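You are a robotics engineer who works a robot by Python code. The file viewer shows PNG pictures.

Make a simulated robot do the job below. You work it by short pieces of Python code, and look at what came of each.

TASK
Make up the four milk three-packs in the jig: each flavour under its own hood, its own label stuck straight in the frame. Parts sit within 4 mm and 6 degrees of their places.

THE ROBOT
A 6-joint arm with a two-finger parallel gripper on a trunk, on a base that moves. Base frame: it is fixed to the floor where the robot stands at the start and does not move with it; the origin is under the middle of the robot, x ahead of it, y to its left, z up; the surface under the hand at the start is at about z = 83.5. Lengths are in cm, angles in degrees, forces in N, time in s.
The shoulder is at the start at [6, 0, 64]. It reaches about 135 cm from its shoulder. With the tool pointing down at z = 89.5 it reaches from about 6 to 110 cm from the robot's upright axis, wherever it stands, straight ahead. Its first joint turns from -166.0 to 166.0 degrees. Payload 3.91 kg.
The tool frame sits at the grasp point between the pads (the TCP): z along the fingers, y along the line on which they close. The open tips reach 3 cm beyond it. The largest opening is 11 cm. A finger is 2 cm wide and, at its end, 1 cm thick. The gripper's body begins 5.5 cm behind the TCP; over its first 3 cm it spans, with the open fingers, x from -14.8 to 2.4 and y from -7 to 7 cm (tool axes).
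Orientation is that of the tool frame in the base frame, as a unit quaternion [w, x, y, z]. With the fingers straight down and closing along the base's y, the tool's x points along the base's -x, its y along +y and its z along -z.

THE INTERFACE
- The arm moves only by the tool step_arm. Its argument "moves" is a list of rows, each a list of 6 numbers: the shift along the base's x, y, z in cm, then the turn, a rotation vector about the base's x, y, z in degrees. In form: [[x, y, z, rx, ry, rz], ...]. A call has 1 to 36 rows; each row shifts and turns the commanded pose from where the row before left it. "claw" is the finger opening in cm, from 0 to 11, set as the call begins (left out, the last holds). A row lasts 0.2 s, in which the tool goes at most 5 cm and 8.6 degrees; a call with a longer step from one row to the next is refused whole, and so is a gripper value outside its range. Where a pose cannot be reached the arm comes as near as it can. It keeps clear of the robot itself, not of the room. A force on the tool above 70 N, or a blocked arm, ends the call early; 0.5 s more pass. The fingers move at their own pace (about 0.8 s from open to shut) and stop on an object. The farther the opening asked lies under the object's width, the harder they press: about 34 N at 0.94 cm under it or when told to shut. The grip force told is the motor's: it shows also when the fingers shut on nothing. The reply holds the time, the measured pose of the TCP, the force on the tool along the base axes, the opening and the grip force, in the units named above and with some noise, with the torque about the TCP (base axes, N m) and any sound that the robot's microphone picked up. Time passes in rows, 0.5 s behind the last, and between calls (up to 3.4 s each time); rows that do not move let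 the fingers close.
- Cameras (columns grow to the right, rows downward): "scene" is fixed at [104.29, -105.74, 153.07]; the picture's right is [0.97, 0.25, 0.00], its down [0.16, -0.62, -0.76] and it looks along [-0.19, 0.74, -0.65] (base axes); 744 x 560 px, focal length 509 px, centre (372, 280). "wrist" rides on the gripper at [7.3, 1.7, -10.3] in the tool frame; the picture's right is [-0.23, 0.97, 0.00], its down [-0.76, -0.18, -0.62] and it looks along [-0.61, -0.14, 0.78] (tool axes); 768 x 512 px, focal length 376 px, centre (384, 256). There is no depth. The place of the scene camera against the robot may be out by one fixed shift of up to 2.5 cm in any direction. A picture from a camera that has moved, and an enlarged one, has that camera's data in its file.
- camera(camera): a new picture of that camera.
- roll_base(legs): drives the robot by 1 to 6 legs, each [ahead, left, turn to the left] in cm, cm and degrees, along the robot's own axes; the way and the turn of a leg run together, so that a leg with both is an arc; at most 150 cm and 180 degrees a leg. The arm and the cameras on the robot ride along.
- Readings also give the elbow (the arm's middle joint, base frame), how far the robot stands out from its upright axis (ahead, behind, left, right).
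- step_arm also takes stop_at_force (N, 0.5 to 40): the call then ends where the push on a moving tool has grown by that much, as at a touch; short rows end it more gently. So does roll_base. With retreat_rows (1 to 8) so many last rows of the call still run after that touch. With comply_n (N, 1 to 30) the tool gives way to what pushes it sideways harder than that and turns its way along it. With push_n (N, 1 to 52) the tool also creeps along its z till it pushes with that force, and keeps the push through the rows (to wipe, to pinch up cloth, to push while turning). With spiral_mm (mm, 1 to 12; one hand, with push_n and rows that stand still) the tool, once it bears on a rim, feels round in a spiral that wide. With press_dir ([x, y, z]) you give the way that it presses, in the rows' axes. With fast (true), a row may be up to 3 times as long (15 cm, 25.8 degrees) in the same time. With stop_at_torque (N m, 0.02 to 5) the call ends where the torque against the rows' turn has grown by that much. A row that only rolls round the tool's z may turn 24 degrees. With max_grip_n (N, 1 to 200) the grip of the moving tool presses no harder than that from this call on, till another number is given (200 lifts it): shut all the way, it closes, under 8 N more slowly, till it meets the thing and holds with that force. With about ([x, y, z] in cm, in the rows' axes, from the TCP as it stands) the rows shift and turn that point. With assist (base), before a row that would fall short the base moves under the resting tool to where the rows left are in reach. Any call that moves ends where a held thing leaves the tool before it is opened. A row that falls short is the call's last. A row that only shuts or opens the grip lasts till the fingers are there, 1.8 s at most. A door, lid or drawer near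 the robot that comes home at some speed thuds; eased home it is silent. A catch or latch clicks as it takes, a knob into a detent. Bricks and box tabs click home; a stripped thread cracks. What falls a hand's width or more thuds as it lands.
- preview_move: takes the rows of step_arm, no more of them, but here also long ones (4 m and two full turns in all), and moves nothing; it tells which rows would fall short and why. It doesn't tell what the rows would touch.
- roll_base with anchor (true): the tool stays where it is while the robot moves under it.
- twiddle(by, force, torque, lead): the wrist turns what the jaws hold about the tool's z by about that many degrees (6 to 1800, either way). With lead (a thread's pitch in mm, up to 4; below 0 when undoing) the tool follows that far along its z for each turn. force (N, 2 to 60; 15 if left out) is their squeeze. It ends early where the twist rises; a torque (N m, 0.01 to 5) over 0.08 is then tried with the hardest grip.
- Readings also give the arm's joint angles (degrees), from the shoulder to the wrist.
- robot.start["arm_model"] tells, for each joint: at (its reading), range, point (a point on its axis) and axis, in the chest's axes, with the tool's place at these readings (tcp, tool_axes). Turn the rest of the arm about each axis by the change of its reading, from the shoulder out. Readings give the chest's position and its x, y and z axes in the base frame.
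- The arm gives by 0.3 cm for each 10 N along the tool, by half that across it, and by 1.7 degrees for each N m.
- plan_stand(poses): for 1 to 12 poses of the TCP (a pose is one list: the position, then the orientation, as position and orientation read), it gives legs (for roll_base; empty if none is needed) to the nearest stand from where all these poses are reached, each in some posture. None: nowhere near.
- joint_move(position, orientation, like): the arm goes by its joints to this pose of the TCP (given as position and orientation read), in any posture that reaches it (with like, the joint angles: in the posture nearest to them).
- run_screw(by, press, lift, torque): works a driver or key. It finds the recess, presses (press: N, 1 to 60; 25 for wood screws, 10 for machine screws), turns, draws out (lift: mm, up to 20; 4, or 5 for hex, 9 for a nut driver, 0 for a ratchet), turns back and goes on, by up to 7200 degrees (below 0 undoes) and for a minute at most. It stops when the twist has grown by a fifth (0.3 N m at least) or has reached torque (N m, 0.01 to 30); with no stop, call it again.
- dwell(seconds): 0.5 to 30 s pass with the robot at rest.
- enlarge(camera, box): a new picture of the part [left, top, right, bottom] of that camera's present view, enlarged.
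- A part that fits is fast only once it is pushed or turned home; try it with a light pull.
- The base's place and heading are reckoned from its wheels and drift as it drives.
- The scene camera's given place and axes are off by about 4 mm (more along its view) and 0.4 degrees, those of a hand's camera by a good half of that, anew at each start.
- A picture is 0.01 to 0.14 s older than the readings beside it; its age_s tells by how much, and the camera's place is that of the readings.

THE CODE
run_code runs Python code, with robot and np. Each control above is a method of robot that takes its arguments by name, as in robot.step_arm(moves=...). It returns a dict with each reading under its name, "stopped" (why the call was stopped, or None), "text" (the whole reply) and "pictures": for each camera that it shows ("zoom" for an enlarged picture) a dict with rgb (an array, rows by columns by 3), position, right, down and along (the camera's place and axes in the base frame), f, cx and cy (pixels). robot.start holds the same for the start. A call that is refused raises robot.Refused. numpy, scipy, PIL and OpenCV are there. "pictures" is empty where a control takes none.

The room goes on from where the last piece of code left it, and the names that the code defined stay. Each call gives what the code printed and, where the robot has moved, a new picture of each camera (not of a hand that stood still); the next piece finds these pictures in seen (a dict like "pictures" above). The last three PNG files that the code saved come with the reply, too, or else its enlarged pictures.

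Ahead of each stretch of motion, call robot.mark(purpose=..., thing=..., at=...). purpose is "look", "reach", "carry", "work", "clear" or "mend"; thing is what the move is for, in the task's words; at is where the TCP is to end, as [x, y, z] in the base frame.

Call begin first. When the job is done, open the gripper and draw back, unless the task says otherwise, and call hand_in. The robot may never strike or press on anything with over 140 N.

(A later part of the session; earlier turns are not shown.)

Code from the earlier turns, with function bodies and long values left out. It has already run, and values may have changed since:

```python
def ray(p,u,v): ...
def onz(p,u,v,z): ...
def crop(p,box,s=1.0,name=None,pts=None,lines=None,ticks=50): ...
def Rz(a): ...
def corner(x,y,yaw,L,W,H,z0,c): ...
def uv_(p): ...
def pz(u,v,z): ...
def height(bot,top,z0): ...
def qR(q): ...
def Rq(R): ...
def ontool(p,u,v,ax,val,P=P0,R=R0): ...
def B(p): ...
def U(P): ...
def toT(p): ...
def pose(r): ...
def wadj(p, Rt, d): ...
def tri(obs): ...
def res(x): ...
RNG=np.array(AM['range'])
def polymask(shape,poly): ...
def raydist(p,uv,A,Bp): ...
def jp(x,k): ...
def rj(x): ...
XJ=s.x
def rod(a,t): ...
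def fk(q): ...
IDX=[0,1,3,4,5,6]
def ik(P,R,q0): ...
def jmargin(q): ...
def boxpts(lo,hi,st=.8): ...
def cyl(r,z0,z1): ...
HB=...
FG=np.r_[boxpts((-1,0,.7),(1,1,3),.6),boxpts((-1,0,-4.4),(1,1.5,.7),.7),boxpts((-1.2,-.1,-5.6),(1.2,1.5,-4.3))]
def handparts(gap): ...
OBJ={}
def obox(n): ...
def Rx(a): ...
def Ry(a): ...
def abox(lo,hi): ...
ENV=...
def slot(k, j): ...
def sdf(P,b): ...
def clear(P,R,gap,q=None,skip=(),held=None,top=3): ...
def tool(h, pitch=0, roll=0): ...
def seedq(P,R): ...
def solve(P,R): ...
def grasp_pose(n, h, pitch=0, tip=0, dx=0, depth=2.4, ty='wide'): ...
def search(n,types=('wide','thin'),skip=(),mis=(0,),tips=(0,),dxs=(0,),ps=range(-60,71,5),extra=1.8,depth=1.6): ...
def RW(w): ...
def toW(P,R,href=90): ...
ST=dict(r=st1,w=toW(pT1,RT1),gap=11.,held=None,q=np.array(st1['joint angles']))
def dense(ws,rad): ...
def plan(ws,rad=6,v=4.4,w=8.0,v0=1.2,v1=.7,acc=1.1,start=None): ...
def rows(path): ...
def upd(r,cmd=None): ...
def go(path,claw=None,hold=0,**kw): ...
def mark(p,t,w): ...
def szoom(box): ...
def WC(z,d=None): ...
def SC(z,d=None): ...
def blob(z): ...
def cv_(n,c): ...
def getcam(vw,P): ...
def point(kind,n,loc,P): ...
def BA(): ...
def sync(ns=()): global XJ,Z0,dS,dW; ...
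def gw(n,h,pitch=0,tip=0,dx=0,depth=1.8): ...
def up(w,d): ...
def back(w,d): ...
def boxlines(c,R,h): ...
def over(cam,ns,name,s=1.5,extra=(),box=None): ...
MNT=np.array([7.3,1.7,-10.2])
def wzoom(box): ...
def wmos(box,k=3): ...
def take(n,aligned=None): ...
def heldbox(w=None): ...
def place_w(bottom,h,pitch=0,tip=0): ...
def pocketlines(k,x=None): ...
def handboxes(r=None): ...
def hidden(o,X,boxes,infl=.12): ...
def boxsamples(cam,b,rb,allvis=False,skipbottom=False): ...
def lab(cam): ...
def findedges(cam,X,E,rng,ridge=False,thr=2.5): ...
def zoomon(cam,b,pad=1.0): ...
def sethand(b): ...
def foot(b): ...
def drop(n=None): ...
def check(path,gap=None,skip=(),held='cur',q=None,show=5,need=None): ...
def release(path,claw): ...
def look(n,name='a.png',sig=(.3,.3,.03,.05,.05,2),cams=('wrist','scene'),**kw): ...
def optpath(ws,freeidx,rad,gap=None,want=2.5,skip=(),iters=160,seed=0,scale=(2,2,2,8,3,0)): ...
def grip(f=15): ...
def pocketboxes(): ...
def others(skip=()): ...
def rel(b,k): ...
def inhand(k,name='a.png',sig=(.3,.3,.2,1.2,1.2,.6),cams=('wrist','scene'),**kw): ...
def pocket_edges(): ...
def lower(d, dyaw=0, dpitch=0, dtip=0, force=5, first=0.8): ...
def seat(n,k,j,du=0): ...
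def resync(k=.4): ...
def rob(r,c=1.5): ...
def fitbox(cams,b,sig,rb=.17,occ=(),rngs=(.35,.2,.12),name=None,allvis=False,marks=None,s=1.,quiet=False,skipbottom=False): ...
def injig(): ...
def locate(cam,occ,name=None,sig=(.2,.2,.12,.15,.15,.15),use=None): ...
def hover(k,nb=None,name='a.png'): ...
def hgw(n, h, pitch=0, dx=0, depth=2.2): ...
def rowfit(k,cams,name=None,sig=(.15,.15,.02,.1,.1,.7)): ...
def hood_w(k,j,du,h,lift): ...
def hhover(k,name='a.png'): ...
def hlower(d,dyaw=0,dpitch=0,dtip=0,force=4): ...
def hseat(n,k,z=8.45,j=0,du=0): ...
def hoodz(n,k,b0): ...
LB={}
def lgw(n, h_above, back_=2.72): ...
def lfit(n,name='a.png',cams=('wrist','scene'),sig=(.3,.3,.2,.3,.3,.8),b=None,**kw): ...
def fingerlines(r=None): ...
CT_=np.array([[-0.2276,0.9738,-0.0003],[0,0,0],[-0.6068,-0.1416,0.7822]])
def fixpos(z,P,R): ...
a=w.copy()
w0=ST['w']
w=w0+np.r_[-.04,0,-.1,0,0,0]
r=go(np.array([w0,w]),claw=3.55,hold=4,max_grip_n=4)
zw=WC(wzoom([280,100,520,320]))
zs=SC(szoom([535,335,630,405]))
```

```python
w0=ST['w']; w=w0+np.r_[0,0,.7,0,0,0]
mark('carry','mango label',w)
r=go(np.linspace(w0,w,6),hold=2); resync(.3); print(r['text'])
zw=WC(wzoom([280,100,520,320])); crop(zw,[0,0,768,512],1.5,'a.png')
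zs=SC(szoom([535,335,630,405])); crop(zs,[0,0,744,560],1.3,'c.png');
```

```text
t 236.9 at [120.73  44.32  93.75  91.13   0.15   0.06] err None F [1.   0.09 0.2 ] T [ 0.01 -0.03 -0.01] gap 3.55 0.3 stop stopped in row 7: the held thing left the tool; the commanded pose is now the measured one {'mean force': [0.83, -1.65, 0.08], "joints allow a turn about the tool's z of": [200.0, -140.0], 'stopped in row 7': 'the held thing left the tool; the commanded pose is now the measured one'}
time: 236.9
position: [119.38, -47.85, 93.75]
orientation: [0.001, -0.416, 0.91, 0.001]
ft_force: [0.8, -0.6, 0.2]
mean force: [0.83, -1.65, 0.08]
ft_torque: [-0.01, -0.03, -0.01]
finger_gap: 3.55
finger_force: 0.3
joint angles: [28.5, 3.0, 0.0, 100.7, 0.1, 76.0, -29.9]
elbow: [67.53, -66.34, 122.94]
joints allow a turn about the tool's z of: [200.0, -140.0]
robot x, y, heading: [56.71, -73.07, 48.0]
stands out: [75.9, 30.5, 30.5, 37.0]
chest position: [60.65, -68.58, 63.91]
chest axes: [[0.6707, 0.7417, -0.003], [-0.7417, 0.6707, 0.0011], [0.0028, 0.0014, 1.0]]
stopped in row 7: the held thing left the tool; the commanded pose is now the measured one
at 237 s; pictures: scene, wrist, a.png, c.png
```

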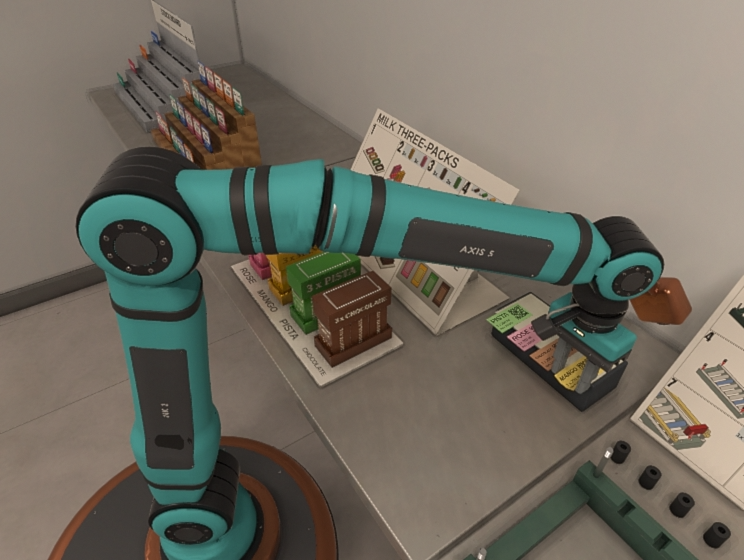

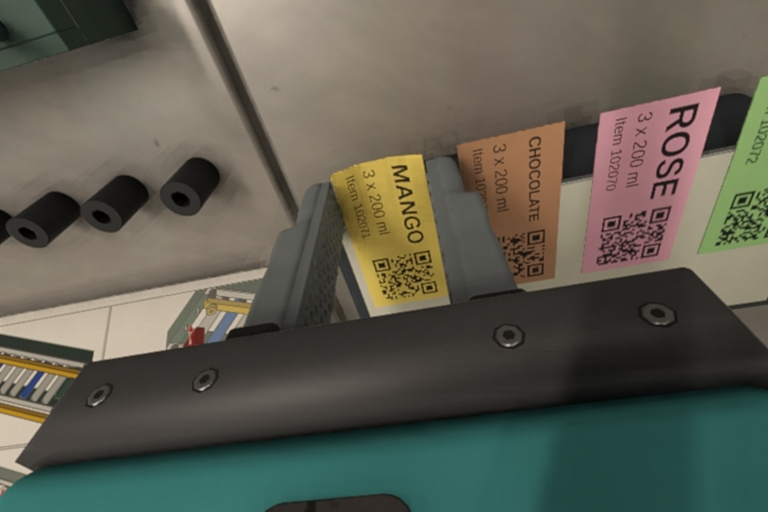

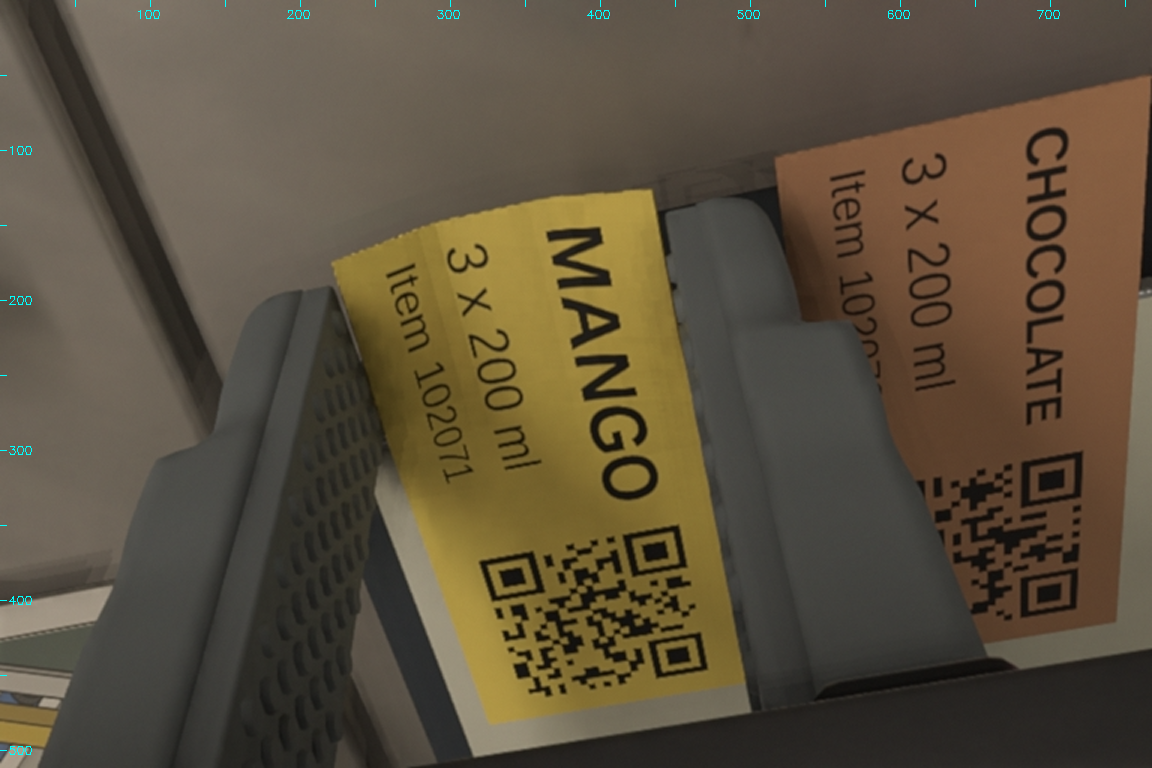

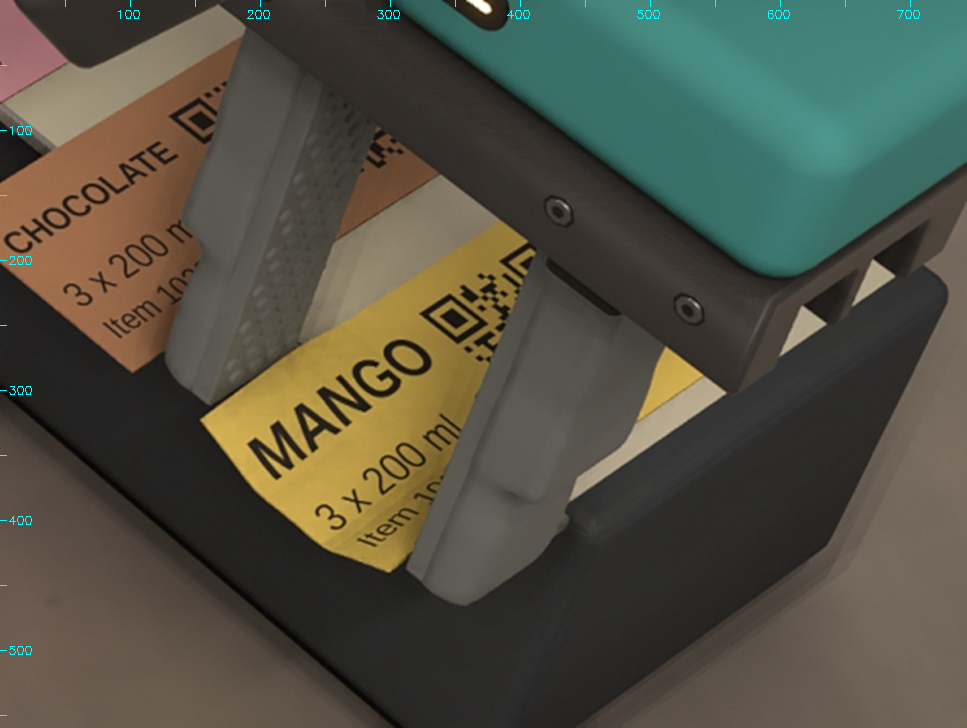

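```python
resync(1); ST['gap']=4.1
Pn,Rn=pose(ST['r'])
def RL(psi,th,rho):   # fingers toward psi, th below level, rho: roll (0: bracket on top, -90/+90: bracket to a side)
    return Rz(psi)@Ry(th)@Rx(rho)@np.array([[0,0,1.],[0,1,0],[-1,0,0]])
print(np.round(RL(91,90,0)-tool(91),3)); print(RL(90,0,90),RL(90,0,-90))
def track(poses,q,n=25):
    out=[]
    for a,b in zip(poses[:-1],poses[1:]):
        for t in np.linspace(0,1,n)[1:]:
            w=np.array(a)+(np.array(b)-np.array(a))*t; q,ok=ik(w[:3],RL(*w[3:]),q); out.append(np.r_[q,ok])
    return np.array(out)
def tipw(tip,psi,th,rho): return np.r_[np.array(tip)-RL(psi,th,rho)[:,2]*3,psi,th,rho]
for rho in (90,-90):
    for n,k in (('lM',1),('lC',3),('lR',0),('lP',2)):
        c=LB[n][0]; pk=tipw(c+[0,-2.5,0],91.3,12,rho); pl=tipw(slot(k,-2)+[0,0,13.3],91.1,40,rho)
        a=track([np.r_[Pn+[0,-3,6],91.3,90,0],np.r_[pk[:3]+[0,-6,5],91.3,50,rho],pk],ST['q']); b=track([pk,np.r_[pk[:3]+[0,-6,12],91.3,40,rho],pl+[0,0,4,0,0,0],pl],a[-1,:7])
        print(rho,n,'pick',np.round(a[-1]),'place',np.round(b[-1]),'margin',round(min(jmargin(q) for q in np.r_[a,b])),'min q6',round(np.abs(np.r_[a,b][:,5]).min()),clear(pk[:3],RL(*pk[3:]),2,a[-1,:7],top=3))
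Sf=SC(toT(seen['scene']))
z=SC(szoom([460,420,744,560])); crop(z,[0,0,744,560],1.3,'a.png');
```

```text
[[ 0.  0. -0.]
 [ 0.  0.  0.]
 [-0.  0.  0.]]
[[-1. -0.  0.]
 [ 0.  0.  1.]
 [-0.  1.  0.]] [[ 1. -0.  0.]
 [-0.  0.  1.]
 [-0. -1.  0.]]
90 lM pick [ 43.  -7.   0. 133. 109.  47. -38.   1.] place [-54. -37.   0. 133. -46.  58. 159.   1.] margin 13 min q6 39 [(-5.0, 'nstuff', 'copper'), (1.28, 'disp', 'fing'), (3.01, 'table', 'rail')]
90 lC pick [ 38. -11.   0. 136. 113.  43. -40.   1.] place [  1. -48.   0. 137.   3.  41.  86.   1.] margin 10 min q6 36 [(-1.88, 'nstuff', 'copper'), (1.43, 'disp', 'fing'), (2.9, 'table', 'rail')]
90 lR pick [ 33. -14.   0. 139. 118.  38. -42.   1.] place [-65. -28.   0. 129. -51.  63. 171.   1.] margin 1 min q6 31 [(1.43, 'disp', 'fing'), (2.9, 'table', 'rail'), (3.11, 'nstuff', 'copper')]
90 lP pick [ 26. -17.   0. 141. 125.  33. -46.   1.] place [-34. -45.   0. 136. -33.  49. 136.   1.] margin 6 min q6 25 [(1.39, 'disp', 'fing'), (2.6, 'hC', 'cam'), (2.9, 'table', 'rail')]
-90 lM pick [  43.   -7.    0.  133.  109.   47. -218.    1.] place [-54. -37.   0. 133. -46.  58. -21.   1.] margin -46 min q6 39 [(-1.96, 'nstuff', 'cam'), (1.28, 'disp', 'fing'), (3.01, 'table', 'rail')]
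-90 lC pick [  38.  -11.    0.  136.  113.   43. -220.    1.] place [  1. -48.   0. 137.   3.  41. -94.   1.] margin -48 min q6 36 [(1.43, 'disp', 'fing'), (2.9, 'table', 'rail'), (3.15, 'nstuff', 'cam')]
-90 lR pick [  33.  -14.    0.  139.  118.   38. -222.    1.] place [-65. -28.   0. 129. -51.  63.  -9.   1.] margin -50 min q6 31 [(1.43, 'disp', 'fing'), (2.9, 'table', 'rail'), (3.13, 'hC', 'copper')]
-90 lP pick [  26.  -17.    0.  141.  125.   33. -226.    1.] place [-34. -45.   0. 136. -33.  48. -44.   1.] margin -54 min q6 25 [(-1.5, 'hC', 'copper'), (-1.41, 'C3', 'copper'), (1.39, 'disp', 'fing')]
at 237 s; pictures: a.png
```

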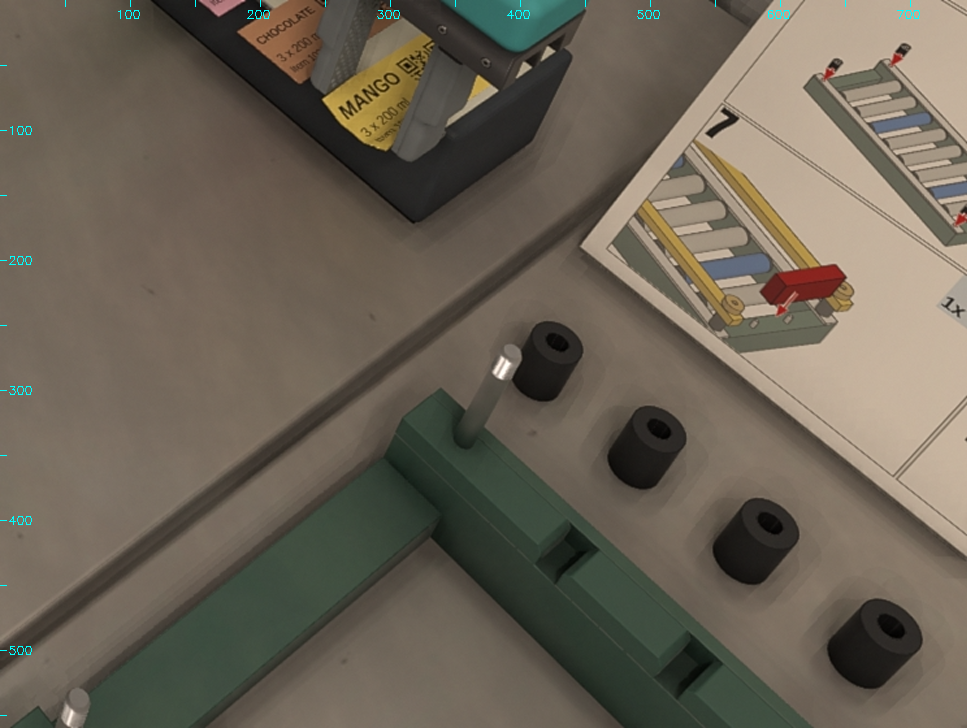

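```python
import inspect
print(RNG,IDX)
z=szoom([400,250,680,470])
from PIL import Image
Image.fromarray(z['rgb']).save('a.png')
w=robot.camera(camera='wrist')['pictures']['wrist']; Image.fromarray(w['rgb']).save('b.png')
s=robot.camera(camera='scene')['pictures']['scene']; Image.fromarray(s['rgb']).save('c.png')
```

```text
[[-164.  164.]
 [ -84.  118.]
 [   0.    0.]
 [   2.  147.]
 [-164.  164.]
 [-115.  115.]
 [-172.  172.]] [0, 1, 3, 4, 5, 6]
at 237 s; pictures: a.png, b.png, c.png
```

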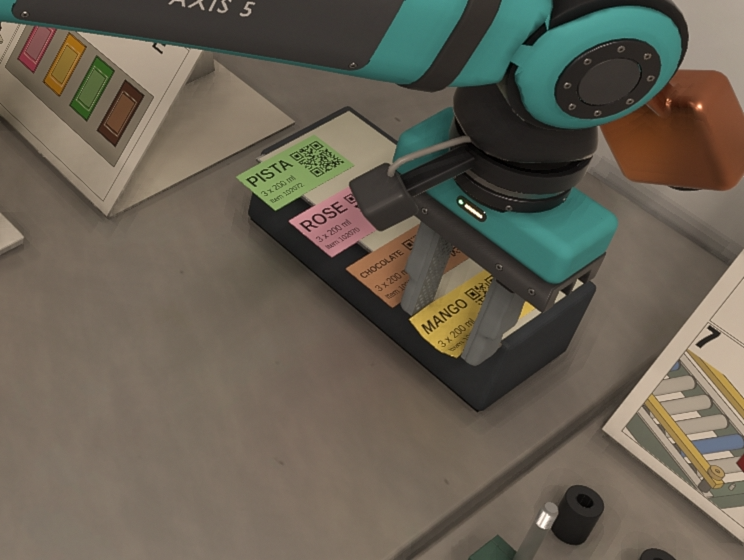

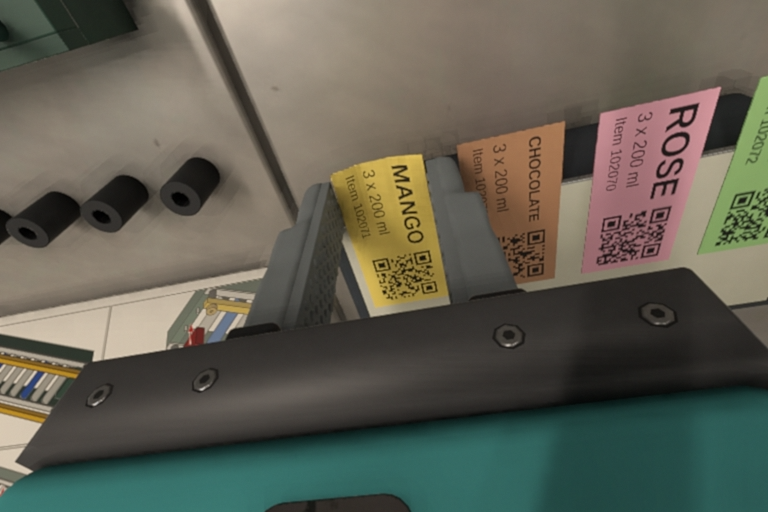

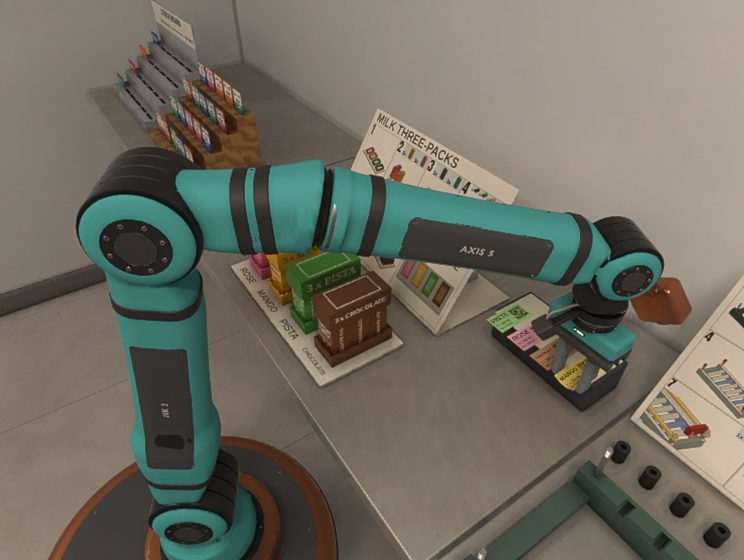

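```python
z=SC(szoom([460,400,744,560])); 
im=crop(z,[0,0,744,560],1.5,'a.png'); print(im.shape, z['rgb'].shape)
wc=WC(wzoom([0,0,300,260])); crop(wc,[0,0,768,600],1.2,'b.png'); print(wc['rgb'].shape)
for k,v in HB.items(): print(k,v.min(0),v.max(0),len(v))
print(FG.min(0),FG.max(0)); print(FG)
```

```text
(840, 1116, 3) (560, 744, 3)
(512, 768, 3)
rail [-2.4 -5.7 -7.7] [ 2.4  5.7 -5.5] 308
body [ -2.6  -5.5 -10.5] [ 2.6  5.5 -7.7] 366
side [ -5.3  -2.  -11. ] [-2.6  2.  -6.3] 150
flange [ -4.06  -4.08 -16.  ] [  4.1    4.09 -10.  ] 126
cam [  3.    0.  -13.2] [ 9.9  3.8 -9.4] 248
copper [-15.   -5.5 -14.5] [-4.   2.5 -5.3] 592
[-1.2 -0.1 -5.6] [1.2 1.5 3. ]
[[-1.    0.    0.7 ]
 [-1.    0.    1.27]
 [-1.    0.    1.85]
 [-1.    0.    2.42]
 [-1.    0.    3.  ]
 [-0.5   0.    0.7 ]
 [-0.5   0.    1.27]
 [-0.5   0.    1.85]
 [-0.5   0.    2.42]
 [-0.5   0.    3.  ]
 [ 0.    0.    0.7 ]
 [ 0.    0.    1.27]
 [ 0.    0.    1.85]
 [ 0.    0.    2.42]
 [ 0.    0.    3.  ]
 [ 0.5   0.    0.7 ]
 [ 0.5   0.    1.27]
 [ 0.5   0.    1.85]
 [ 0.5   0.    2.42]
 [ 0.5   0.    3.  ]
 [ 1.    0.    0.7 ]
 [ 1.    0.    1.27]
 [ 1.    0.    1.85]
 [ 1.    0.    2.42]
 [ 1.    0.    3.  ]
 [-1.    0.5   0.7 ]
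 [-1.    0.5   1.27]
 [-1.    0.5   1.85]
 [-1.    0.5   2.42]
 [-1.    0.5   3.  ]
 [-0.5   0.5   0.7 ]
 [-0.5   0.5   3.  ]
 [ 0.    0.5   0.7 ]
 [ 0.    0.5   3.  ]
 [ 0.5   0.5   0.7 ]
 [ 0.5   0.5   3.  ]
 [ 1.    0.5   0.7 ]
 [ 1.    0.5   1.27]
 [ 1.    0.5   1.85]
 [ 1.    0.5   2.42]
 [ 1.    0.5   3.  ]
 [-1.    1.    0.7 ]
 [-1.    1.    1.27]
 [-1.    1.    1.85]
 [-1.    1.    2.42]
 [-1.    1.    3.  ]
 [-0.5   1.    0.7 ]
 [-0.5   1.    1.27]
 [-0.5   1.    1.85]
 [-0.5   1.    2.42]
 [-0.5   1.    3.  ]
 [ 0.    1.    0.7 ]
 [ 0.    1.    1.27]
 [ 0.    1.    1.85]
 [ 0.    1.    2.42]
 [ 0.    1.    3.  ]
 [ 0.5   1.    0.7 ]
 [ 0.5   1.    1.27]
 [ 0.5   1.    1.85]
 [ 0.5   1.    2.42]
 [ 0.5   1.    3.  ]
 [ 1.    1.    0.7 ]
 [ 1.    1.    1.27]
 [ 1.    1.    1.85]
 [ 1.    1.    2.42]
 [ 1.    1.    3.  ]
 [-1.    0.   -4.4 ]
 [-1.    0.   -3.76]
 [-1.    0.   -3.12]
 [-1.    0.   -2.49]
 [-1.    0.   -1.85]
 [-1.    0.   -1.21]
 [-1.    0.   -0.58]
 [-1.    0.    0.06]
 [-1.    0.    0.7 ]
 [-0.33  0.   -4.4 ]
 [-0.33  0.   -3.76]
 [-0.33  0.   -3.12]
 [-0.33  0.   -2.49]
 [-0.33  0.   -1.85]
 [-0.33  0.   -1.21]
 [-0.33  0.   -0.58]
 [-0.33  0.    0.06]
 [-0.33  0.    0.7 ]
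 [ 0.33  0.   -4.4 ]
 [ 0.33  0.   -3.76]
 [ 0.33  0.   -3.12]
 [ 0.33  0.   -2.49]
 [ 0.33  0.   -1.85]
 [ 0.33  0.   -1.21]
 [ 0.33  0.   -0.58]
 [ 0.33  0.    0.06]
 [ 0.33  0.    0.7 ]
 [ 1.    0.   -4.4 ]
 [ 1.    0.   -3.76]
 [ 1.    0.   -3.12]
 [ 1.    0.   -2.49]
 [ 1.    0.   -1.85]
 [ 1.    0.   -1.21]
 [ 1.    0.   -0.58]
 [ 1.    0.    0.06]
 [ 1.    0.    0.7 ]
 [-1.    0.5  -4.4 ]
 [-1.    0.5  -3.76]
 [-1.    0.5  -3.12]
 [-1.    0.5  -2.49]
 [-1.    0.5  -1.85]
 [-1.    0.5  -1.21]
 [-1.    0.5  -0.58]
 [-1.    0.5   0.06]
 [-1.    0.5   0.7 ]
 [-0.33  0.5  -4.4 ]
 [-0.33  0.5   0.7 ]
 [ 0.33  0.5  -4.4 ]
 [ 0.33  0.5   0.7 ]
 [ 1.    0.5  -4.4 ]
 [ 1.    0.5  -3.76]
 [ 1.    0.5  -3.12]
 [ 1.    0.5  -2.49]
 [ 1.    0.5  -1.85]
 [ 1.    0.5  -1.21]
 [ 1.    0.5  -0.58]
 [ 1.    0.5   0.06]
 [ 1.    0.5   0.7 ]
 [-1.    1.   -4.4 ]
 [-1.    1.   -3.76]
 [-1.    1.   -3.12]
 [-1.    1.   -2.49]
 [-1.    1.   -1.85]
 [-1.    1.   -1.21]
 [-1.    1.   -0.58]
 [-1.    1.    0.06]
 [-1.    1.    0.7 ]
 [-0.33  1.   -4.4 ]
 [-0.33  1.    0.7 ]
 [ 0.33  1.   -4.4 ]
 [ 0.33  1.    0.7 ]
 [ 1.    1.   -4.4 ]
 [ 1.    1.   -3.76]
 [ 1.    1.   -3.12]
 [ 1.    1.   -2.49]
 [ 1.    1.   -1.85]
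 [ 1.    1.   -1.21]
 [ 1.    1.   -0.58]
 [ 1.    1.    0.06]
 [ 1.    1.    0.7 ]
 [-1.    1.5  -4.4 ]
 [-1.    1.5  -3.76]
 [-1.    1.5  -3.12]
 [-1.    1.5  -2.49]
 [-1.    1.5  -1.85]
 [-1.    1.5  -1.21]
 [-1.    1.5  -0.58]
 [-1.    1.5   0.06]
 [-1.    1.5   0.7 ]
 [-0.33  1.5  -4.4 ]
 [-0.33  1.5  -3.76]
 [-0.33  1.5  -3.12]
 [-0.33  1.5  -2.49]
 [-0.33  1.5  -1.85]
 [-0.33  1.5  -1.21]
 [-0.33  1.5  -0.58]
 [-0.33  1.5   0.06]
 [-0.33  1.5   0.7 ]
 [ 0.33  1.5  -4.4 ]
 [ 0.33  1.5  -3.76]
 [ 0.33  1.5  -3.12]
 [ 0.33  1.5  -2.49]
 [ 0.33  1.5  -1.85]
 [ 0.33  1.5  -1.21]
 [ 0.33  1.5  -0.58]
 [ 0.33  1.5   0.06]
 [ 0.33  1.5   0.7 ]
 [ 1.    1.5  -4.4 ]
 [ 1.    1.5  -3.76]
 [ 1.    1.5  -3.12]
 [ 1.    1.5  -2.49]
 [ 1.    1.5  -1.85]
 [ 1.    1.5  -1.21]
 [ 1.    1.5  -0.58]
 [ 1.    1.5   0.06]
 [ 1.    1.5   0.7 ]
 [-1.2  -0.1  -5.6 ]
 [-1.2  -0.1  -4.95]
 [-1.2  -0.1  -4.3 ]
 [-0.4  -0.1  -5.6 ]
 [-0.4  -0.1  -4.95]
 [-0.4  -0.1  -4.3 ]
 [ 0.4  -0.1  -5.6 ]
 [ 0.4  -0.1  -4.95]
 [ 0.4  -0.1  -4.3 ]
 [ 1.2  -0.1  -5.6 ]
 [ 1.2  -0.1  -4.95]
 [ 1.2  -0.1  -4.3 ]
 [-1.2   0.7  -5.6 ]
 [-1.2   0.7  -4.95]
 [-1.2   0.7  -4.3 ]
 [-0.4   0.7  -5.6 ]
 [-0.4   0.7  -4.3 ]
 [ 0.4   0.7  -5.6 ]
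 [ 0.4   0.7  -4.3 ]
 [ 1.2   0.7  -5.6 ]
 [ 1.2   0.7  -4.95]
 [ 1.2   0.7  -4.3 ]
 [-1.2   1.5  -5.6 ]
 [-1.2   1.5  -4.95]
 [-1.2   1.5  -4.3 ]
 [-0.4   1.5  -5.6 ]
 [-0.4   1.5  -4.95]
 [-0.4   1.5  -4.3 ]
 [ 0.4   1.5  -5.6 ]
 [ 0.4   1.5  -4.95]
 [ 0.4   1.5  -4.3 ]
 [ 1.2   1.5  -5.6 ]
 [ 1.2   1.5  -4.95]
 [ 1.2   1.5  -4.3 ]]
at 237 s; pictures: a.png, b.png
```

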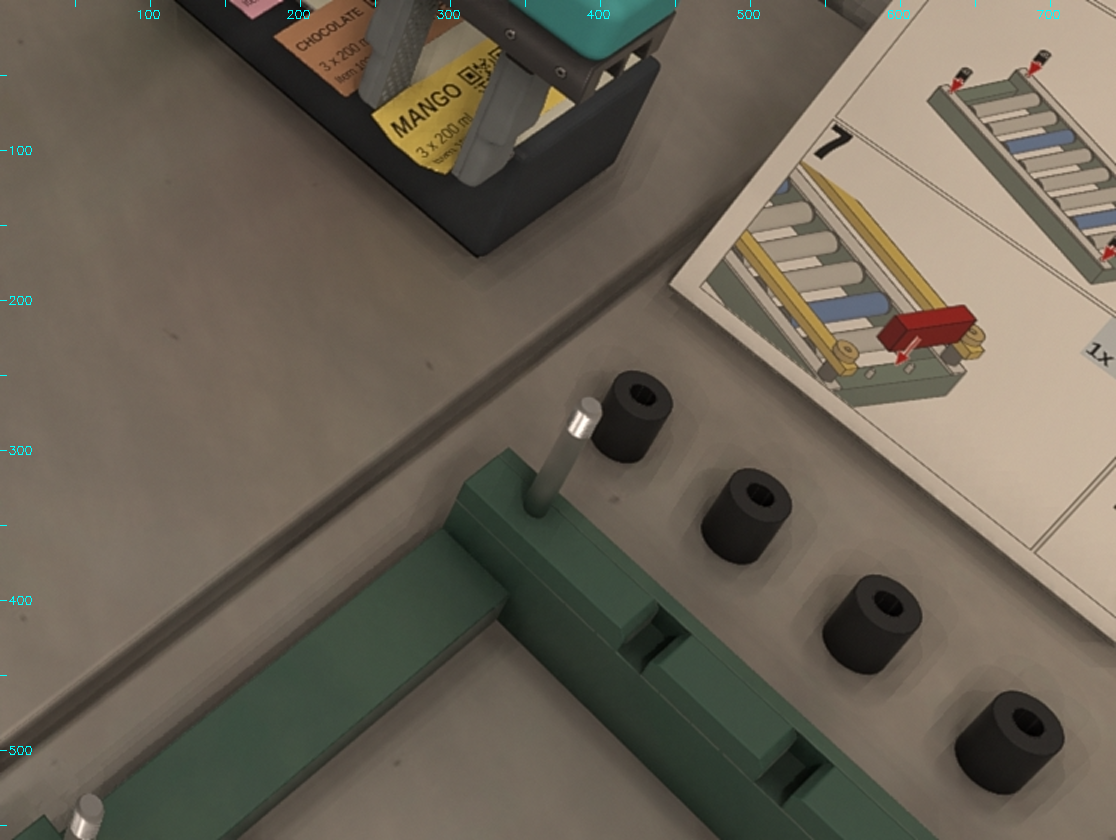

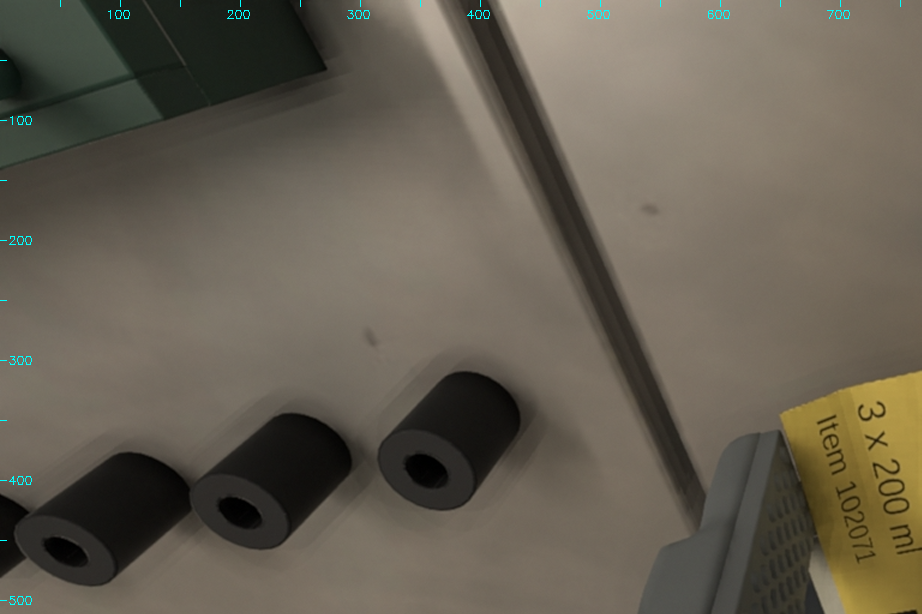

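```python
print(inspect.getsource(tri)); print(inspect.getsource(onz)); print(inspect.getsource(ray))
a=np.array
try:
    print('corner top',tri([z,wc],[a([509,449])/1.5,a([163,119])/1.2]))
    print('spool top',tri([z,wc],[a([643,395])/1.5,a([425,468])/1.2]))
except Exception as e: print(e)
print('corner bottom',onz(wc,a([326,69])/1.2,83.46))
for zz in (88,89,90): print(zz,onz(z,a([509,449])/1.5,zz),onz(z,a([464,483])/1.5,zz),onz(z,a([536,508])/1.5,zz),onz(z,a([45,816])/1.5,zz))
for zz in (92,93,94,95,96,97): print(zz,onz(z,a([590,408])/1.5,zz),onz(z,a([90,806])/1.5,zz))
```

```text
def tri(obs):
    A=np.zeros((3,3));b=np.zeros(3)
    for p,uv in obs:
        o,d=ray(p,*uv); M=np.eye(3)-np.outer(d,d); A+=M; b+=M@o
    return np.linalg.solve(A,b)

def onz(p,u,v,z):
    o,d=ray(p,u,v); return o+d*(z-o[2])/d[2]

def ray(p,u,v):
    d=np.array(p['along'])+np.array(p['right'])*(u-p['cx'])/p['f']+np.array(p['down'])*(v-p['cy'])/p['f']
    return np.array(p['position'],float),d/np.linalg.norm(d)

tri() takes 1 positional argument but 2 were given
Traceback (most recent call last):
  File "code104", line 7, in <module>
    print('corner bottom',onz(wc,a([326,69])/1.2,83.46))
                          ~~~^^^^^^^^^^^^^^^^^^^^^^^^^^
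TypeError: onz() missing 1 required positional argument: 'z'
at 237 s; pictures: none, as the robot has not moved
```

```python
print('corner top',tri([(z,a([509,449])/1.5),(wc,a([163,119])/1.2)]))
print('spool top',tri([(z,a([643,395])/1.5),(wc,a([425,468])/1.2)]))
print('corner bottom',onz(wc,*(a([326,69])/1.2),83.46))
O=lambda p,zz:np.round(onz(z,*(a(p)/1.5),zz),1)
for zz in (87,88,89,90): print(zz,O([509,449],zz),O([464,483],zz),O([536,508],zz),O([45,816],zz))
for zz in (92,93,94,95,96,97): print(zz,O([590,408],zz),O([90,806],zz))
print(O([672,285],83.46),O([1116,640],83.46))
```

```text
corner top [130.89  37.4   88.32]
spool top [131.67  44.67  86.48]
corner bottom [130.93  37.49  83.46]
87 [130.5  38.2  87. ] [130.5  35.8  87. ] [132.5  37.2  87. ] [130.9  15.8  87. ]
88 [130.8  37.5  88. ] [130.8  35.1  88. ] [132.7  36.5  88. ] [131.2  15.4  88. ]
89 [131.   36.8  89. ] [131.   34.4  89. ] [133.   35.8  89. ] [131.4  15.1  89. ]
90 [131.2  36.1  90. ] [131.2  33.8  90. ] [133.2  35.1  90. ] [131.6  14.7  90. ]
92 [132.2  38.2  92. ] [132.6  15.2  92. ]
93 [132.4  37.4  93. ] [132.8  14.8  93. ]
94 [132.7  36.6  94. ] [133.1  14.4  94. ]
95 [132.9  35.9  95. ] [133.3  14.   95. ]
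96 [133.1  35.1  96. ] [133.5  13.6  96. ]
97 [133.4  34.3  97. ] [133.7  13.2  97. ]
[128.5  52.3  83.5] [146.1  52.7  83.5]
at 237 s; pictures: none, as the robot has not moved
```

```python
I3=np.eye(3)
ENV.pop('nstuff',None)
ENV['nframe']=(a([150.8,25.0,85.9]),I3,a([20,12.6,2.45]))
ENV['npin1']=(a([132.8,36.3,91.5]),I3,a([.6,.6,3.3]))
ENV['npin2']=(a([133.2,14.0,91.5]),I3,a([.6,.6,3.3]))
ENV['nspool']=(a([145,44.8,85]),I3,a([14.6,1.4,1.55]))
LC={'lP':a([105.57,46.59]),'lR':a([110.59,46.65]),'lC':a([115.58,46.76]),'lM':a([120.6,46.84])}
LZ=90.45; LY=1.3
def tipW(T,h,th,de):
    w=np.r_[T,h,de,90-th].astype(float); w[:3]-=RW(w)[:,2]*3; return w
def pickw(n,th,de,depth=1.5,hT=.2):
    c=LC[n]+[.04,.18]; T=np.r_[c,LZ+hT]+Rz(LY)@[0,-3.81+depth,0]; return tipW(T,LY,th,de)
q0=a([35,-10,0,135,115,40,-42.])
for n in ['lM','lC','lR','lP']:
    for th in (15,20,25):
        for de in (0,12,20,28):
            if n in('lR','lP') and de>12: continue
            w=pickw(n,th,de); q,ok=ik(w[:3],RW(w),q0)
            c1=clear(w[:3],RW(w),2.4,q,('disp',),None,2)
            w2=w.copy(); w2[1]-=2.5
            c2=clear(w2[:3],RW(w2),2.4,q,('disp',),None,1)
            print(n,th,de,ok,np.round(q),c1,c2,clear(w[:3],RW(w),2.4,q,tuple(k for k in list(ENV)+list(OBJ) if k!='disp'),None,1))
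```

```text
lM 15 0 True [ 43.  -8.   0. 132. 104.  44. -33.] [(-0.86, 'nframe', 'copper'), (-0.27, 'npin1', 'copper')] [(-0.86, 'nframe', 'copper')] [(1.22, 'disp', 'fing')]
lM 15 12 True [ 38. -11.   0. 134. 122.  31. -46.] [(-0.25, 'nframe', 'copper'), (0.85, 'npin1', 'copper')] [(-0.25, 'nframe', 'copper')] [(1.02, 'disp', 'fing')]
lM 15 20 True [ 33. -12.   0. 136. 144.  24. -65.] [(0.25, 'nframe', 'copper'), (2.74, 'npin1', 'copper')] [(0.25, 'nframe', 'copper')] [(0.89, 'disp', 'fing')]
lM 15 28 True [ 29. -12.   0. 136. 176.  21. -94.] [(0.82, 'nframe', 'copper'), (3.11, 'table', 'rail')] [(0.82, 'nframe', 'copper')] [(0.77, 'disp', 'fing')]
lM 20 0 True [ 42.  -8.   0. 130.  95.  41. -25.] [(-0.26, 'npin1', 'copper'), (-0.03, 'nframe', 'copper')] [(-0.03, 'nframe', 'copper')] [(1.32, 'disp', 'fing')]
lM 20 12 True [ 37. -11.   0. 133. 111.  26. -36.] [(0.78, 'nframe', 'copper'), (0.78, 'npin1', 'copper')] [(0.78, 'nframe', 'copper')] [(1.13, 'disp', 'fing')]
lM 20 20 True [ 33. -12.   0. 134. 134.  17. -57.] [(1.37, 'nframe', 'copper'), (2.66, 'npin1', 'copper')] [(1.37, 'nframe', 'copper')] [(1.0, 'disp', 'fing')]
lM 20 28 True [ 28. -13.   0. 135. 179.  14. -99.] [(2.09, 'nframe', 'copper'), (3.79, 'table', 'rail')] [(2.09, 'nframe', 'copper')] [(0.88, 'disp', 'fing')]
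lM 25 0 True [ 42.  -9.   0. 128.  86.  38. -16.] [(-0.27, 'npin1', 'copper'), (0.82, 'nframe', 'copper')] [(0.52, 'npin1', 'copper')] [(1.42, 'disp', 'fing')]
lM 25 12 True [ 36. -11.   0. 131.  96.  23. -23.] [(0.79, 'npin1', 'copper'), (1.81, 'nframe', 'copper')] [(1.81, 'nframe', 'copper')] [(1.23, 'disp', 'fing')]
lM 25 20 True [ 32. -13.   0. 132. 117.  12. -41.] [(2.53, 'nframe', 'copper'), (2.65, 'npin1', 'copper')] [(2.53, 'nframe', 'copper')] [(1.11, 'disp', 'fing')]
lM 25 28 True [  28.  -13.    0.  133.  187.    8. -109.] [(3.41, 'nframe', 'copper'), (4.5, 'table', 'rail')] [(3.41, 'nframe', 'copper')] [(0.99, 'disp', 'fing')]
lC 15 0 True [ 38. -11.   0. 135. 108.  40. -35.] [(-0.14, 'nframe', 'copper'), (1.32, 'npin1', 'copper')] [(-0.14, 'nframe', 'copper')] [(1.19, 'disp', 'fing')]
lC 15 12 True [ 32. -14.   0. 137. 129.  26. -51.] [(1.91, 'nframe', 'copper'), (3.48, 'table', 'rail')] [(1.91, 'nframe', 'copper')] [(0.99, 'disp', 'fing')]
lC 15 20 True [ 27. -15.   0. 138. 158.  21. -76.] [(3.32, 'table', 'rail'), (3.57, 'nframe', 'copper')] [(3.32, 'table', 'rail')] [(0.86, 'disp', 'fing')]
lC 15 28 True [  22.  -15.    0.  138.  194.   21. -109.] [(3.11, 'table', 'rail'), (4.95, 'hC', 'fore')] [(3.11, 'table', 'rail')] [(0.74, 'disp', 'fing')]
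lC 20 0 True [ 37. -12.   0. 133.  98.  36. -26.] [(-0.03, 'nframe', 'copper'), (1.32, 'npin1', 'copper')] [(-0.03, 'nframe', 'copper')] [(1.29, 'disp', 'fing')]
lC 20 12 True [ 31. -14.   0. 135. 117.  21. -40.] [(2.14, 'nframe', 'copper'), (3.55, 'npin1', 'copper')] [(2.14, 'nframe', 'copper')] [(1.09, 'disp', 'fing')]
lC 20 20 True [ 27. -15.   0. 136. 151.  14. -71.] [(3.88, 'nframe', 'copper'), (4.06, 'table', 'rail')] [(3.88, 'nframe', 'copper')] [(0.97, 'disp', 'fing')]
lC 20 28 True [  22.  -15.    0.  137.  203.   15. -121.] [(3.79, 'table', 'rail'), (5.19, 'board', 'cam')] [(3.79, 'table', 'rail')] [(0.85, 'disp', 'fing')]
lC 25 0 True [ 37. -12.   0. 131.  87.  34. -15.] [(0.82, 'nframe', 'copper'), (1.32, 'npin1', 'copper')] [(0.82, 'nframe', 'copper')] [(1.39, 'disp', 'fing')]
lC 25 12 True [ 31. -14.   0. 133. 100.  17. -24.] [(2.81, 'nframe', 'copper'), (3.55, 'npin1', 'copper')] [(2.81, 'nframe', 'copper')] [(1.2, 'disp', 'fing')]
lC 25 20 True [ 26. -15.   0. 134. 136.   8. -57.] [(4.51, 'nframe', 'copper'), (4.83, 'table', 'fing')] [(4.51, 'nframe', 'copper')] [(1.08, 'disp', 'fing')]
lC 25 28 True [  21.  -15.    0.  135.  223.   10. -142.] [(4.5, 'table', 'rail'), (5.23, 'board', 'cam')] [(4.5, 'table', 'rail')] [(0.96, 'disp', 'fing')]
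lR 15 0 True [ 32. -14.   0. 137. 112.  35. -37.] [(3.66, 'table', 'rail'), (4.82, 'nframe', 'copper')] [(3.66, 'table', 'rail')] [(1.19, 'disp', 'fing')]
lR 15 12 True [ 25. -16.   0. 139. 141.  22. -60.] [(3.48, 'table', 'rail'), (4.88, 'hC', 'cam')] [(3.48, 'table', 'rail')] [(0.99, 'disp', 'fing')]
lR 20 0 True [ 32. -15.   0. 135. 102.  32. -26.] [(4.52, 'table', 'rail'), (4.89, 'nframe', 'copper')] [(4.52, 'table', 'rail')] [(1.29, 'disp', 'fing')]
lR 20 12 True [ 25. -17.   0. 137. 128.  16. -48.] [(4.28, 'table', 'rail'), (5.01, 'hC', 'cam')] [(4.28, 'table', 'rail')] [(1.09, 'disp', 'fing')]
lR 25 0 True [ 31. -15.   0. 133.  89.  29. -14.] [(4.97, 'nframe', 'copper'), (4.97, 'table', 'fing')] [(4.97, 'nframe', 'copper')] [(1.38, 'disp', 'fing')]
lR 25 12 True [ 24. -17.   0. 135. 105.  12. -26.] [(4.88, 'table', 'fing'), (5.2, 'hC', 'cam')] [(4.57, 'hC', 'cam')] [(1.19, 'disp', 'fing')]
lP 15 0 True [ 25. -17.   0. 139. 119.  30. -40.] [(2.7, 'hC', 'cam'), (3.08, 'C3', 'cam')] [(2.64, 'hC', 'cam')] [(1.13, 'disp', 'fing')]
lP 15 12 True [ 18. -19.   0. 141. 159.  18. -75.] [(1.32, 'hC', 'wrist'), (1.73, 'C2', 'wrist')] [(-0.44, 'hC', 'cam')] [(0.93, 'disp', 'fing')]
lP 20 0 True [ 25. -17.   0. 137. 106.  26. -28.] [(2.7, 'hC', 'cam'), (3.08, 'C3', 'cam')] [(2.64, 'hC', 'cam')] [(1.23, 'disp', 'fing')]
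lP 20 12 True [ 17. -19.   0. 139. 150.  11. -67.] [(1.52, 'hC', 'wrist'), (2.03, 'C1', 'wrist')] [(-0.44, 'hC', 'cam')] [(1.04, 'disp', 'fing')]
lP 25 0 True [ 24. -18.   0. 135.  91.  23. -12.] [(2.87, 'hC', 'cam'), (3.43, 'C3', 'cam')] [(2.64, 'hC', 'cam')] [(1.33, 'disp', 'fing')]
lP 25 12 True [ 17. -19.   0. 137. 122.   6. -40.] [(2.31, 'hC', 'cam'), (2.83, 'C3', 'cam')] [(-0.07, 'hC', 'cam')] [(1.14, 'disp', 'fing')]
at 237 s; pictures: none, as the robot has not moved
```

```python
HZ=96.5
HJ={0:(-.04,.1),1:(-.04,.09),2:(-.05,-.03),3:(0,0)}
def hoodc(k): return slot(k,HJ[k][1])+[HJ[k][0],0,HZ-XJ[8]]
def placew(k,th,de,depth=1.5,hT=1.2,dv=0):
    T=hoodc(k)+Rz(1.09)@[0,-3.81+depth+dv,hT]; return tipW(T,1.09,th,de)
wp=pickw('lM',20,20); pre=wp.copy(); pre[1]-=3.0; pre[2]+=.6
w0=ST['w']
mid=a([119.5,40.5,98.5,35,8,25]); mid2=a([118.8,38.3,95,5,18,60])
path=plan([up(w0,3),mid,mid2,pre],rad=3)
q=check(path,4.2,show=5)
print(np.round(path[::2],1))
qp,_=ik(wp[:3],RW(wp),q); print(qp)
for k,de,n in((1,20,'lM'),(3,12,'lC'),(0,0,'lR'),(2,0,'lP')):
  for th in (30,40,50):
    w1=pickw(n,20,de); q1,_=ik(w1[:3],RW(w1),qp)
    pl=placew(k,th,de); ws=[w1,up(w1,8)+[0,-2,0,0,0,-15],np.r_[100,24,108,1,de,40],up(pl,6),pl]
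    qq=q1; Q=[]
    for A_,B_ in zip(ws[:-1],ws[1:]):
        for t in np.linspace(0,1,25)[1:]:
            w=A_+(B_-A_)*t; qq,ok=ik(w[:3],RW(w),qq); Q.append(qq)
    Q=a(Q); print(n,th,'end',np.round(qq),'min',np.round(Q.min(0)),'max',np.round(Q.max(0)),'minabs q6',np.abs(Q[:,5]).min().round(),clear(pl[:3],RW(pl),0,qq,(),None,2))
```

```text
rows 19 joint margin 11 dq/row 22 q [ 35. -15.   0. 136. 126.  18. -49.] [(1.24, 'disp', 'fing', 1), (1.96, 'nframe', 'copper', 19), (3.04, 'nboard', 'copper', 1), (4.19, 'npin1', 'copper', 13), (4.54, 'table', 'fing', 19)]
[[120.7  44.3  93.8  91.1   0.2   0.1]
 [120.6  44.   96.4  86.6   0.8   2.1]
 [120.3  43.1  97.2  73.5   2.6   7.9]
 [120.   42.2  97.7  59.6   4.6  14.1]
 [119.7  41.2  97.9  46.1   6.8  21.2]
 [119.5  40.4  97.7  33.5   9.3  29.8]
 [119.2  39.6  97.   22.3  12.3  39.9]
 [119.   38.9  95.8  12.6  15.5  51.4]
 [119.1  38.6  94.4   5.1  18.2  61.5]
 [119.6  38.9  92.7   1.9  19.7  68.3]]
[ 32.93 -12.28   0.   133.83 134.03  17.47 -56.77]
lM 30 end [-66. -29.   0. 134. -63.  81. 181.] min [-66. -40.   0. 123. -63.  11. -54.] max [ 33. -13.   0. 134. 131.  84. 181.] minabs q6 11.0 [(0.15, 'hM', 'fing'), (0.55, 'M1', 'fing')]
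lM 40 end [-62. -28.   0. 130. -54.  80. 171.] min [-62. -39.   0. 123. -54.  11. -54.] max [ 33. -13.   0. 133. 131.  84. 171.] minabs q6 11.0 [(0.2, 'hM', 'fing'), (0.6, 'M1', 'fing')]
lM 50 end [-58. -27.   0. 126. -45.  81. 161.] min [-58. -38.   0. 120. -45.  11. -54.] max [ 33. -13.   0. 133. 131.  85. 161.] minabs q6 11.0 [(0.28, 'hM', 'fing'), (0.68, 'M1', 'fing')]
lC 30 end [-21. -50.   0. 141. -46.  43. 138.] min [-21. -50.   0. 122. -46.  18. -37.] max [ 31. -15.   0. 141. 114.  53. 138.] minabs q6 18.0 [(0.22, 'hC', 'fing'), (0.62, 'C2', 'fing')]
lC 40 end [-18. -47.   0. 137. -34.  49. 126.] min [-18. -47.   0. 122. -34.  18. -37.] max [ 31. -15.   0. 137. 114.  54. 126.] minabs q6 18.0 [(0.29, 'hC', 'fing'), (0.69, 'C2', 'fing')]
lC 50 end [-16. -43.   0. 133. -25.  56. 116.] min [-16. -43.   0. 122. -25.  18. -37.] max [ 31. -15.   0. 135. 114.  62. 116.] minabs q6 18.0 [(0.39, 'hC', 'fing'), (0.79, 'C2', 'fing')]
lR 30 end [-69. -28.   0. 132. -63.  64. 182.] min [-69. -42.   0. 121. -63.  30. -24.] max [ 32. -15.   0. 135.  99.  67. 182.] minabs q6 30.0 [(0.32, 'hR', 'fing'), (0.72, 'R1', 'fing')]
lR 40 end [-65. -28.   0. 129. -50.  63. 171.] min [-65. -41.   0. 121. -50.  30. -24.] max [ 32. -15.   0. 135.  99.  67. 171.] minabs q6 30.0 [(0.42, 'hR', 'fing'), (0.82, 'R1', 'fing')]
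lR 50 end [-61. -26.   0. 125. -38.  64. 161.] min [-61. -39.   0. 119. -38.  30. -24.] max [ 32. -15.   0. 135.  99.  69. 161.] minabs q6 30.0 [(0.55, 'hR', 'fing'), (0.95, 'R1', 'fing')]
lP 30 end [-40. -47.   0. 140. -49.  46. 151.] min [-40. -47.   0. 121. -49.  24. -25.] max [ 25. -18.   0. 140. 104.  59. 151.] minabs q6 24.0 [(0.32, 'hP', 'fing'), (0.72, 'P1', 'fing')]
lP 40 end [-35. -45.   0. 136. -34.  49. 137.] min [-35. -45.   0. 121. -34.  24. -25.] max [ 25. -18.   0. 137. 104.  59. 137.] minabs q6 24.0 [(0.42, 'hP', 'fing'), (0.82, 'P1', 'fing')]
lP 50 end [-30. -42.   0. 132. -22.  55. 126.] min [-30. -42.   0. 121. -22.  24. -25.] max [ 25. -18.   0. 137. 104.  61. 126.] minabs q6 24.0 [(0.55, 'hP', 'fing'), (0.95, 'P1', 'fing')]
at 237 s; pictures: none, as the robot has not moved
```

```python
wp=pickw('lP',20,0); pre=wp.copy(); pre[1]-=2.8; pre[2]+=.3
w0=ST['w']
mid=a([114,41,98.5,40,0,22]); mid2=a([106.8,38.6,95,6,0,60])
path=plan([up(w0,3),mid,mid2,pre],rad=3)
q=check(path,4.2,show=6)
print(np.round(path[::2],1))
```

```text
rows 19 joint margin 8 dq/row 12 q [ 27. -20.   0. 139. 102.  27. -24.] [(1.23, 'disp', 'fing', 1), (2.64, 'hC', 'cam', 19), (3.02, 'C3', 'cam', 19), (3.04, 'nboard', 'copper', 1), (3.3, 'C1', 'cam', 19), (4.35, 'table', 'fing', 19)]
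[[120.7  44.3  93.8  91.1   0.2   0.1]
 [120.2  44.   96.5  86.8   0.1   1.9]
 [118.4  43.2  97.3  73.7   0.1   7.5]
 [116.6  42.3  97.8  59.8   0.1  13.5]
 [114.7  41.4  98.1  46.2   0.   20.5]
 [112.6  40.6  97.7  34.    0.   29.5]
 [110.5  39.8  96.8  23.5   0.   40.5]
 [108.4  39.1  95.7  13.4   0.   51.9]
 [106.7  38.7  94.3   5.6   0.   61.7]
 [105.9  38.8  92.5   2.1   0.   68.3]]
at 237 s; pictures: none, as the robot has not moved
```

```python
mark('reach','pista label',pre)
r=robot.step_arm(moves=[[0.]*6]*2+rows(path),claw=4.2,max_grip_n=200); ST['gap']=4.2
upd(r,None if (r['stopped'] or 'cut short' in r) else path[-1]); print(ST['q'])
zs=SC(szoom([440,270,640,420])); crop(zs,[0,0,744,560],1.4,'a.png')
zw=WC(wzoom([150,60,600,360])); crop(zw,[0,0,768,512],1.4,'b.png')
```

```text
t 242.8 at [105.71  38.76  92.09   1.57   0.35  69.8 ] err [-0.02 -0.08  0.11  0.27  0.35 -0.2 ] F [-0.54  0.59  0.4 ] T [-0.   -0.01  0.02] gap 4.25 0.0 stop None {"joints allow a turn about the tool's z of": [190.0, -150.0]}
[ 26.9 -20.9   0.  139.1 101.2  26.9 -23. ]
at 243 s; pictures: scene, wrist, a.png, b.png
```

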